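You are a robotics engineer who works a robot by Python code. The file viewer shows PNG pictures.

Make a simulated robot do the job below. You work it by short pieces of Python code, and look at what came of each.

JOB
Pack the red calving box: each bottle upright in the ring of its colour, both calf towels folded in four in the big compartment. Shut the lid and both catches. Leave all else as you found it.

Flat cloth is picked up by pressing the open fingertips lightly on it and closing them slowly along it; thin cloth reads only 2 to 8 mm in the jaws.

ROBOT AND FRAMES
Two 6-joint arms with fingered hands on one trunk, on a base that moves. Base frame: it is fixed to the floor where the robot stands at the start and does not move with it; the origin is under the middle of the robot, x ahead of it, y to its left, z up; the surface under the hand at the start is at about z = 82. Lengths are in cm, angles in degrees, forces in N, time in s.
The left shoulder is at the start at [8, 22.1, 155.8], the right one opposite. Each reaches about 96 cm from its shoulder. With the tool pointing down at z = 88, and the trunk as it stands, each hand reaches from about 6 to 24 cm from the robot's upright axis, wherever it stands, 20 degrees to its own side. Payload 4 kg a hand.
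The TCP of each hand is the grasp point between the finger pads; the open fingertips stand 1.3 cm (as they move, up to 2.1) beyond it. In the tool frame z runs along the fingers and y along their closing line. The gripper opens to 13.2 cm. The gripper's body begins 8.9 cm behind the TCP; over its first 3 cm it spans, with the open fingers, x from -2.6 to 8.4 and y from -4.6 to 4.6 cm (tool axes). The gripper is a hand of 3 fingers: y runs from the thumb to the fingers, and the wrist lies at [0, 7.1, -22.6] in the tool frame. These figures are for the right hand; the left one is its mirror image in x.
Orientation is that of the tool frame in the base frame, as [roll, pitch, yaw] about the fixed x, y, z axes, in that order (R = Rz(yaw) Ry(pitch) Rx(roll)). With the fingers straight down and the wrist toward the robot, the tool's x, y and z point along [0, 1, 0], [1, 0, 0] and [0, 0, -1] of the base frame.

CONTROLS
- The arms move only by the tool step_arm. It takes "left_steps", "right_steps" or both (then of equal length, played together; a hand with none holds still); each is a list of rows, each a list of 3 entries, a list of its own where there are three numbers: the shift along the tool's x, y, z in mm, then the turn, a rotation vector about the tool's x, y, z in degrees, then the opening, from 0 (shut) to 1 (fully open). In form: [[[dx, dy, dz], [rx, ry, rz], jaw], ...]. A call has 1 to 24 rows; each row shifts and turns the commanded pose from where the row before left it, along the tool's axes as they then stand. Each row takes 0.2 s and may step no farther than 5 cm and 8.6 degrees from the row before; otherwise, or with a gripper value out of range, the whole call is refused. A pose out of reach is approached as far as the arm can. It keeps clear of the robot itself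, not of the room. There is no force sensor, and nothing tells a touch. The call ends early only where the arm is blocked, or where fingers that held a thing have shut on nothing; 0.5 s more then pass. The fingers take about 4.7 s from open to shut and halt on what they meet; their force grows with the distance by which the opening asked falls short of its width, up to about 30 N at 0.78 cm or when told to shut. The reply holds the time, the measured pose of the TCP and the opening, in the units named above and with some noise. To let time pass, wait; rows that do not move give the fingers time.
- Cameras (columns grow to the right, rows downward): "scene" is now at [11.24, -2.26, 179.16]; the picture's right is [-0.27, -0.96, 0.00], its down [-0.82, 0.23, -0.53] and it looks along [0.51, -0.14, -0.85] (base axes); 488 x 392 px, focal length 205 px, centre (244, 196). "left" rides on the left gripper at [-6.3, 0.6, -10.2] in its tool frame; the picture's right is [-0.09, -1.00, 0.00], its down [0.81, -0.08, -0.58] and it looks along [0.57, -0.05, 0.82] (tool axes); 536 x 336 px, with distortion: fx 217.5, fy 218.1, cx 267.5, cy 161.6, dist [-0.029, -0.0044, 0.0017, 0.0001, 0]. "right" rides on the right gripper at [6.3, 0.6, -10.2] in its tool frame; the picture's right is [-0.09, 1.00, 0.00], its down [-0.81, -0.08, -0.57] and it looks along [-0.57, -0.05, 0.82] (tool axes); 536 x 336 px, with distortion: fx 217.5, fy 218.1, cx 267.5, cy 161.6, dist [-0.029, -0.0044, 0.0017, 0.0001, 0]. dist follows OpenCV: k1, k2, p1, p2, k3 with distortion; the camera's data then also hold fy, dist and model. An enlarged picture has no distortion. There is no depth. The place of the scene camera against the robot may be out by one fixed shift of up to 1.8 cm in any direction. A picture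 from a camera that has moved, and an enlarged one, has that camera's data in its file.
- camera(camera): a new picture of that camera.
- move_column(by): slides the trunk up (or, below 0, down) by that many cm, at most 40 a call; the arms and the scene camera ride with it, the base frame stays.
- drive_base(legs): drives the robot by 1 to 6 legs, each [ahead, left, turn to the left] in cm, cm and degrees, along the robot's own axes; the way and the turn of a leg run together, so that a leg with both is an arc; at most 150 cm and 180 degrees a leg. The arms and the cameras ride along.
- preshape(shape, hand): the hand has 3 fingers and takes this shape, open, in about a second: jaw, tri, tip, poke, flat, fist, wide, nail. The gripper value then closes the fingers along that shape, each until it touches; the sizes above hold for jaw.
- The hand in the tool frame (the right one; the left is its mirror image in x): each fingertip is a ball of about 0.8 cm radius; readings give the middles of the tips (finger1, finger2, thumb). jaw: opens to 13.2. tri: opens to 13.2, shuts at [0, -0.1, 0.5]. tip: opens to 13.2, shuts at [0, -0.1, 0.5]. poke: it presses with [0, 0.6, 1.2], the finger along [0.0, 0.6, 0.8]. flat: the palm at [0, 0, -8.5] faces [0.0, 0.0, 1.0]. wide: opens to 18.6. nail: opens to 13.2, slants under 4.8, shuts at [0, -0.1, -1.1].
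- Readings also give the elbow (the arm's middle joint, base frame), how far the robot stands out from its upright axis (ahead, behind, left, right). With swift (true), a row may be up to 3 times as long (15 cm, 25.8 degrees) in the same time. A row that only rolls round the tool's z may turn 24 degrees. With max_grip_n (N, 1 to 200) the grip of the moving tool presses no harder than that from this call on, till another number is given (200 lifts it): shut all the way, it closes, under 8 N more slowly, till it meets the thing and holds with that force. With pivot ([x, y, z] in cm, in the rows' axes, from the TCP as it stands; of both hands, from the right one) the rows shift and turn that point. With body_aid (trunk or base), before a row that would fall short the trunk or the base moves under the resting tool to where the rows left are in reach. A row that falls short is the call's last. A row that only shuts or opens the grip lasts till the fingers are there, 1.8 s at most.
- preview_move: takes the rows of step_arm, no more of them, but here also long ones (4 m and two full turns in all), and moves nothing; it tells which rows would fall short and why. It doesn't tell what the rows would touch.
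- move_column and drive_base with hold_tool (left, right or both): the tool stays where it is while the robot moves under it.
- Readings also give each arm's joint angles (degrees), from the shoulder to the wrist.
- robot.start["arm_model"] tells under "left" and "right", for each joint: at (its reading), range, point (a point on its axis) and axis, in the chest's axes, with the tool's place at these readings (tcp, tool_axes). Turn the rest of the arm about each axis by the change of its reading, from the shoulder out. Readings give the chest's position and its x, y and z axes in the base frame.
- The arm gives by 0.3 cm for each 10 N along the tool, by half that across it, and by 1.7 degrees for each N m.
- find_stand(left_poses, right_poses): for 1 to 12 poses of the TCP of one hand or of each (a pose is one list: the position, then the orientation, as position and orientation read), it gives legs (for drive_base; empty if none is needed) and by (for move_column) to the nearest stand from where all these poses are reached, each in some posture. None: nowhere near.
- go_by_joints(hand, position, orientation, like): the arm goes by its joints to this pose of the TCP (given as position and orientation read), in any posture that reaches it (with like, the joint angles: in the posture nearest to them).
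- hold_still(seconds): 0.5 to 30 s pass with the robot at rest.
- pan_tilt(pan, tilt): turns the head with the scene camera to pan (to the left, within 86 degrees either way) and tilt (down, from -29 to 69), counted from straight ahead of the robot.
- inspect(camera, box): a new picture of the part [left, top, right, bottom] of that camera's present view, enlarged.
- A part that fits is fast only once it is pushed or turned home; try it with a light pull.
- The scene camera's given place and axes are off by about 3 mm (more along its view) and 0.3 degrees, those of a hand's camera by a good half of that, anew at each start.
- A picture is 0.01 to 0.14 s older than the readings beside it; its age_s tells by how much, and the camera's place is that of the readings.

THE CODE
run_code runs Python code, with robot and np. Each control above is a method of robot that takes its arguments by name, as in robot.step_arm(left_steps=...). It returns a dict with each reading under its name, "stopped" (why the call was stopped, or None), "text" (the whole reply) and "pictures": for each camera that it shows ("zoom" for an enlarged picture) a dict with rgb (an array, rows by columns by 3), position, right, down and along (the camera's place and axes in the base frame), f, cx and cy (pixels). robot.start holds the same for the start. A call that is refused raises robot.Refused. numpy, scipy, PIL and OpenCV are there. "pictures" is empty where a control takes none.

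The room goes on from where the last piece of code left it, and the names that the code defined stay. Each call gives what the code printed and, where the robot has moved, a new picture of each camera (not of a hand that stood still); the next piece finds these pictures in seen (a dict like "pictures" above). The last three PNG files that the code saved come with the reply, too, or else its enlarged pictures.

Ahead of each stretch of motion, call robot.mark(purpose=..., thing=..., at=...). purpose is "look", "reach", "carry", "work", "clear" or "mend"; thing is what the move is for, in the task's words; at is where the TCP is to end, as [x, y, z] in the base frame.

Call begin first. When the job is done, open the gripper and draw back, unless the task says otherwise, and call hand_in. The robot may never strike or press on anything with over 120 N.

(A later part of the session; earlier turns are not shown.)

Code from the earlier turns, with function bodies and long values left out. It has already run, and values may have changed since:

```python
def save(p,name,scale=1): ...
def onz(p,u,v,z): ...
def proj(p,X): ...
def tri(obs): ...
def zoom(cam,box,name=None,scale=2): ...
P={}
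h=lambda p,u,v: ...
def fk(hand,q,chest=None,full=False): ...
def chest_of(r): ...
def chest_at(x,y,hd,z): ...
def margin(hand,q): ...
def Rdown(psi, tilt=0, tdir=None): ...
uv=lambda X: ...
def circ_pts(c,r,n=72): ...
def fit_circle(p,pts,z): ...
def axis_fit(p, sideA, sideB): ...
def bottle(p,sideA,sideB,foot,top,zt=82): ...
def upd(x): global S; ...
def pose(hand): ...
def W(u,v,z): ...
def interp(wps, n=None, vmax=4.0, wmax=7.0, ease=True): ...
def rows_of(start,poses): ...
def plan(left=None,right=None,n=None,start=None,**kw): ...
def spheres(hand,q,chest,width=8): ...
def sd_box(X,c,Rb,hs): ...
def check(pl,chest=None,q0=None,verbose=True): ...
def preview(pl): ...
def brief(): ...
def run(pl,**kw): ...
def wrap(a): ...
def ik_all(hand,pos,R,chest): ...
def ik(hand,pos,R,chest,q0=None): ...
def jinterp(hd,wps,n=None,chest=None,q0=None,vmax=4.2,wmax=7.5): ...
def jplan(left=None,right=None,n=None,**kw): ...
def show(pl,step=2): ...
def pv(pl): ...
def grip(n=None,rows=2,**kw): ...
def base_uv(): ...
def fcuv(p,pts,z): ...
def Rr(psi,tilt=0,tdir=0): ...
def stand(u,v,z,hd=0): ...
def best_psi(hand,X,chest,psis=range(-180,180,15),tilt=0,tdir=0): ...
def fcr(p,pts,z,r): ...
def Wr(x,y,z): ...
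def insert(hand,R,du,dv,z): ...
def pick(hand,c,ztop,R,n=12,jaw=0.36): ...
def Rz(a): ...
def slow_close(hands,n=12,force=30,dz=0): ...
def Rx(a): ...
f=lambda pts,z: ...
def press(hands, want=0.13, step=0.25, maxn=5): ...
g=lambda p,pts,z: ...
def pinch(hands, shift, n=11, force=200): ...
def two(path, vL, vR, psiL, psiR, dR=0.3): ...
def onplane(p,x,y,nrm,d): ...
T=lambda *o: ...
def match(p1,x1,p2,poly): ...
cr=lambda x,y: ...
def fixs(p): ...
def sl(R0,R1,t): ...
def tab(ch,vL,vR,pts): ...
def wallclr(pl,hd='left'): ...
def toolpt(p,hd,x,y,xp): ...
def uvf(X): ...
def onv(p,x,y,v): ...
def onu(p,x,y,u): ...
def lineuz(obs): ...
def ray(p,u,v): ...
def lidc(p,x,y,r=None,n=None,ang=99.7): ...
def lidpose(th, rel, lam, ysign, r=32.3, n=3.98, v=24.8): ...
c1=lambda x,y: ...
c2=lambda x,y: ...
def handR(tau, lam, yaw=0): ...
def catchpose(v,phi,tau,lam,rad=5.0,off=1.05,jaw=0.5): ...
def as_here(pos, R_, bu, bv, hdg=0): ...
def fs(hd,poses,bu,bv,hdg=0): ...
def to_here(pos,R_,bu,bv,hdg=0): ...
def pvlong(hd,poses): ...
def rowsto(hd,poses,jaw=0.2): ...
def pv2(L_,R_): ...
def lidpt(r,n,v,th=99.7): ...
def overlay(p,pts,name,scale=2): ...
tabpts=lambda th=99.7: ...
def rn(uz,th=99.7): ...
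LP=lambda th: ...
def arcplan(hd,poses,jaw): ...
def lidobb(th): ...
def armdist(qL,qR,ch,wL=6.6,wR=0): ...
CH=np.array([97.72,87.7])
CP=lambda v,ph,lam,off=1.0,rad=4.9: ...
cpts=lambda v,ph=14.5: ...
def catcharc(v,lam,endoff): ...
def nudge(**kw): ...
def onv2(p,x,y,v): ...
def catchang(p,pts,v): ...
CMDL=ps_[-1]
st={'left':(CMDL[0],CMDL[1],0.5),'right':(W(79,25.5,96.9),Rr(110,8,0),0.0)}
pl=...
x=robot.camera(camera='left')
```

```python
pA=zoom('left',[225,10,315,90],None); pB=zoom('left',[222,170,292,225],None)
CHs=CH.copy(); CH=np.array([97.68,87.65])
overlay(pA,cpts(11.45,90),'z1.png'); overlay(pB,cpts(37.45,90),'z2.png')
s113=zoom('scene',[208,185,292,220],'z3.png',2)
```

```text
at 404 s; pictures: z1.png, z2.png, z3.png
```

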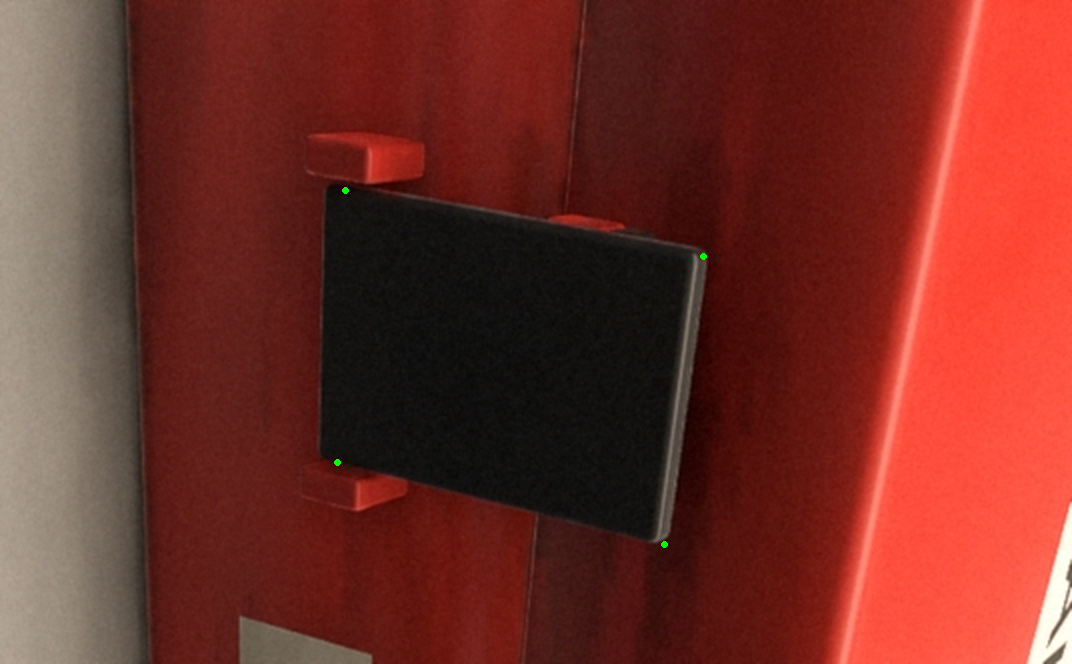

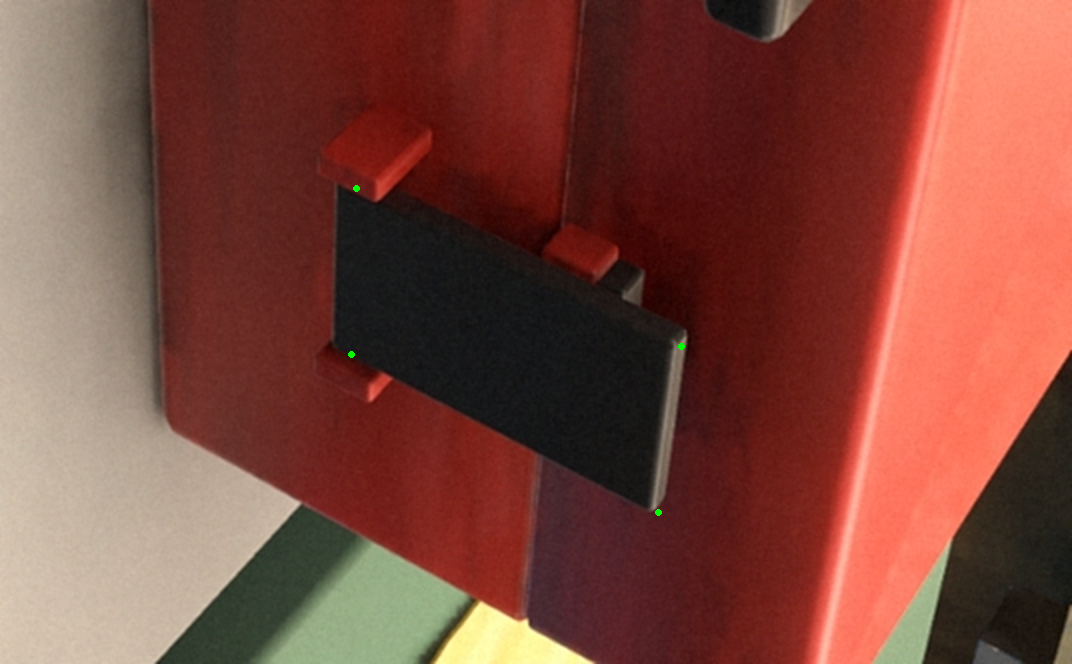

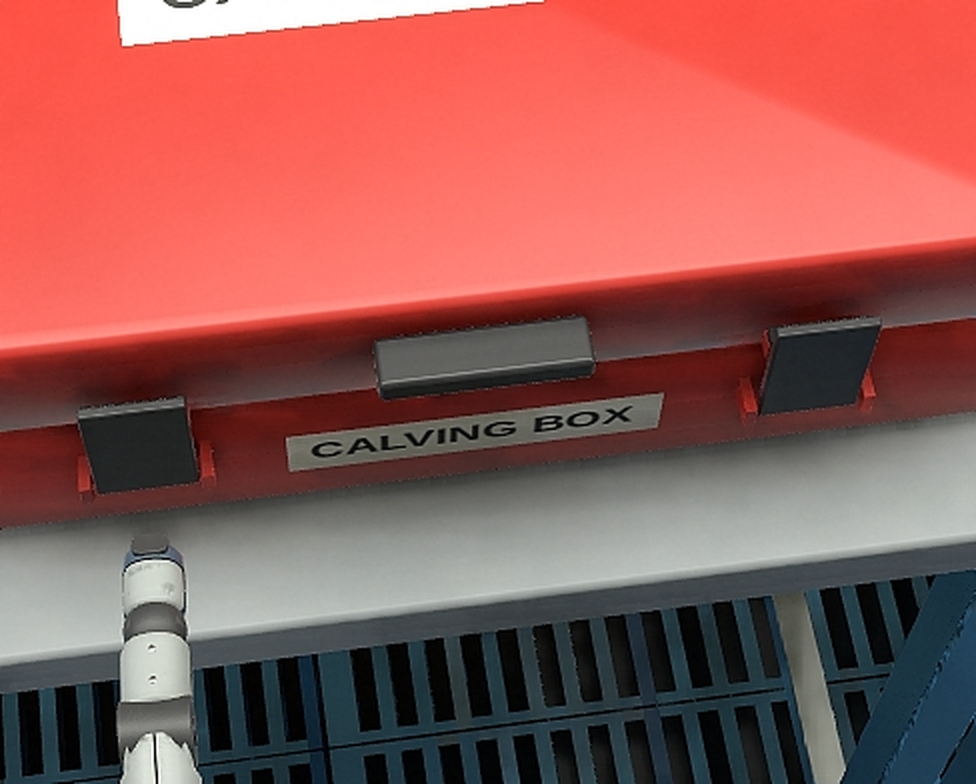

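Request:
hand_in()

```text
Handed in.
```

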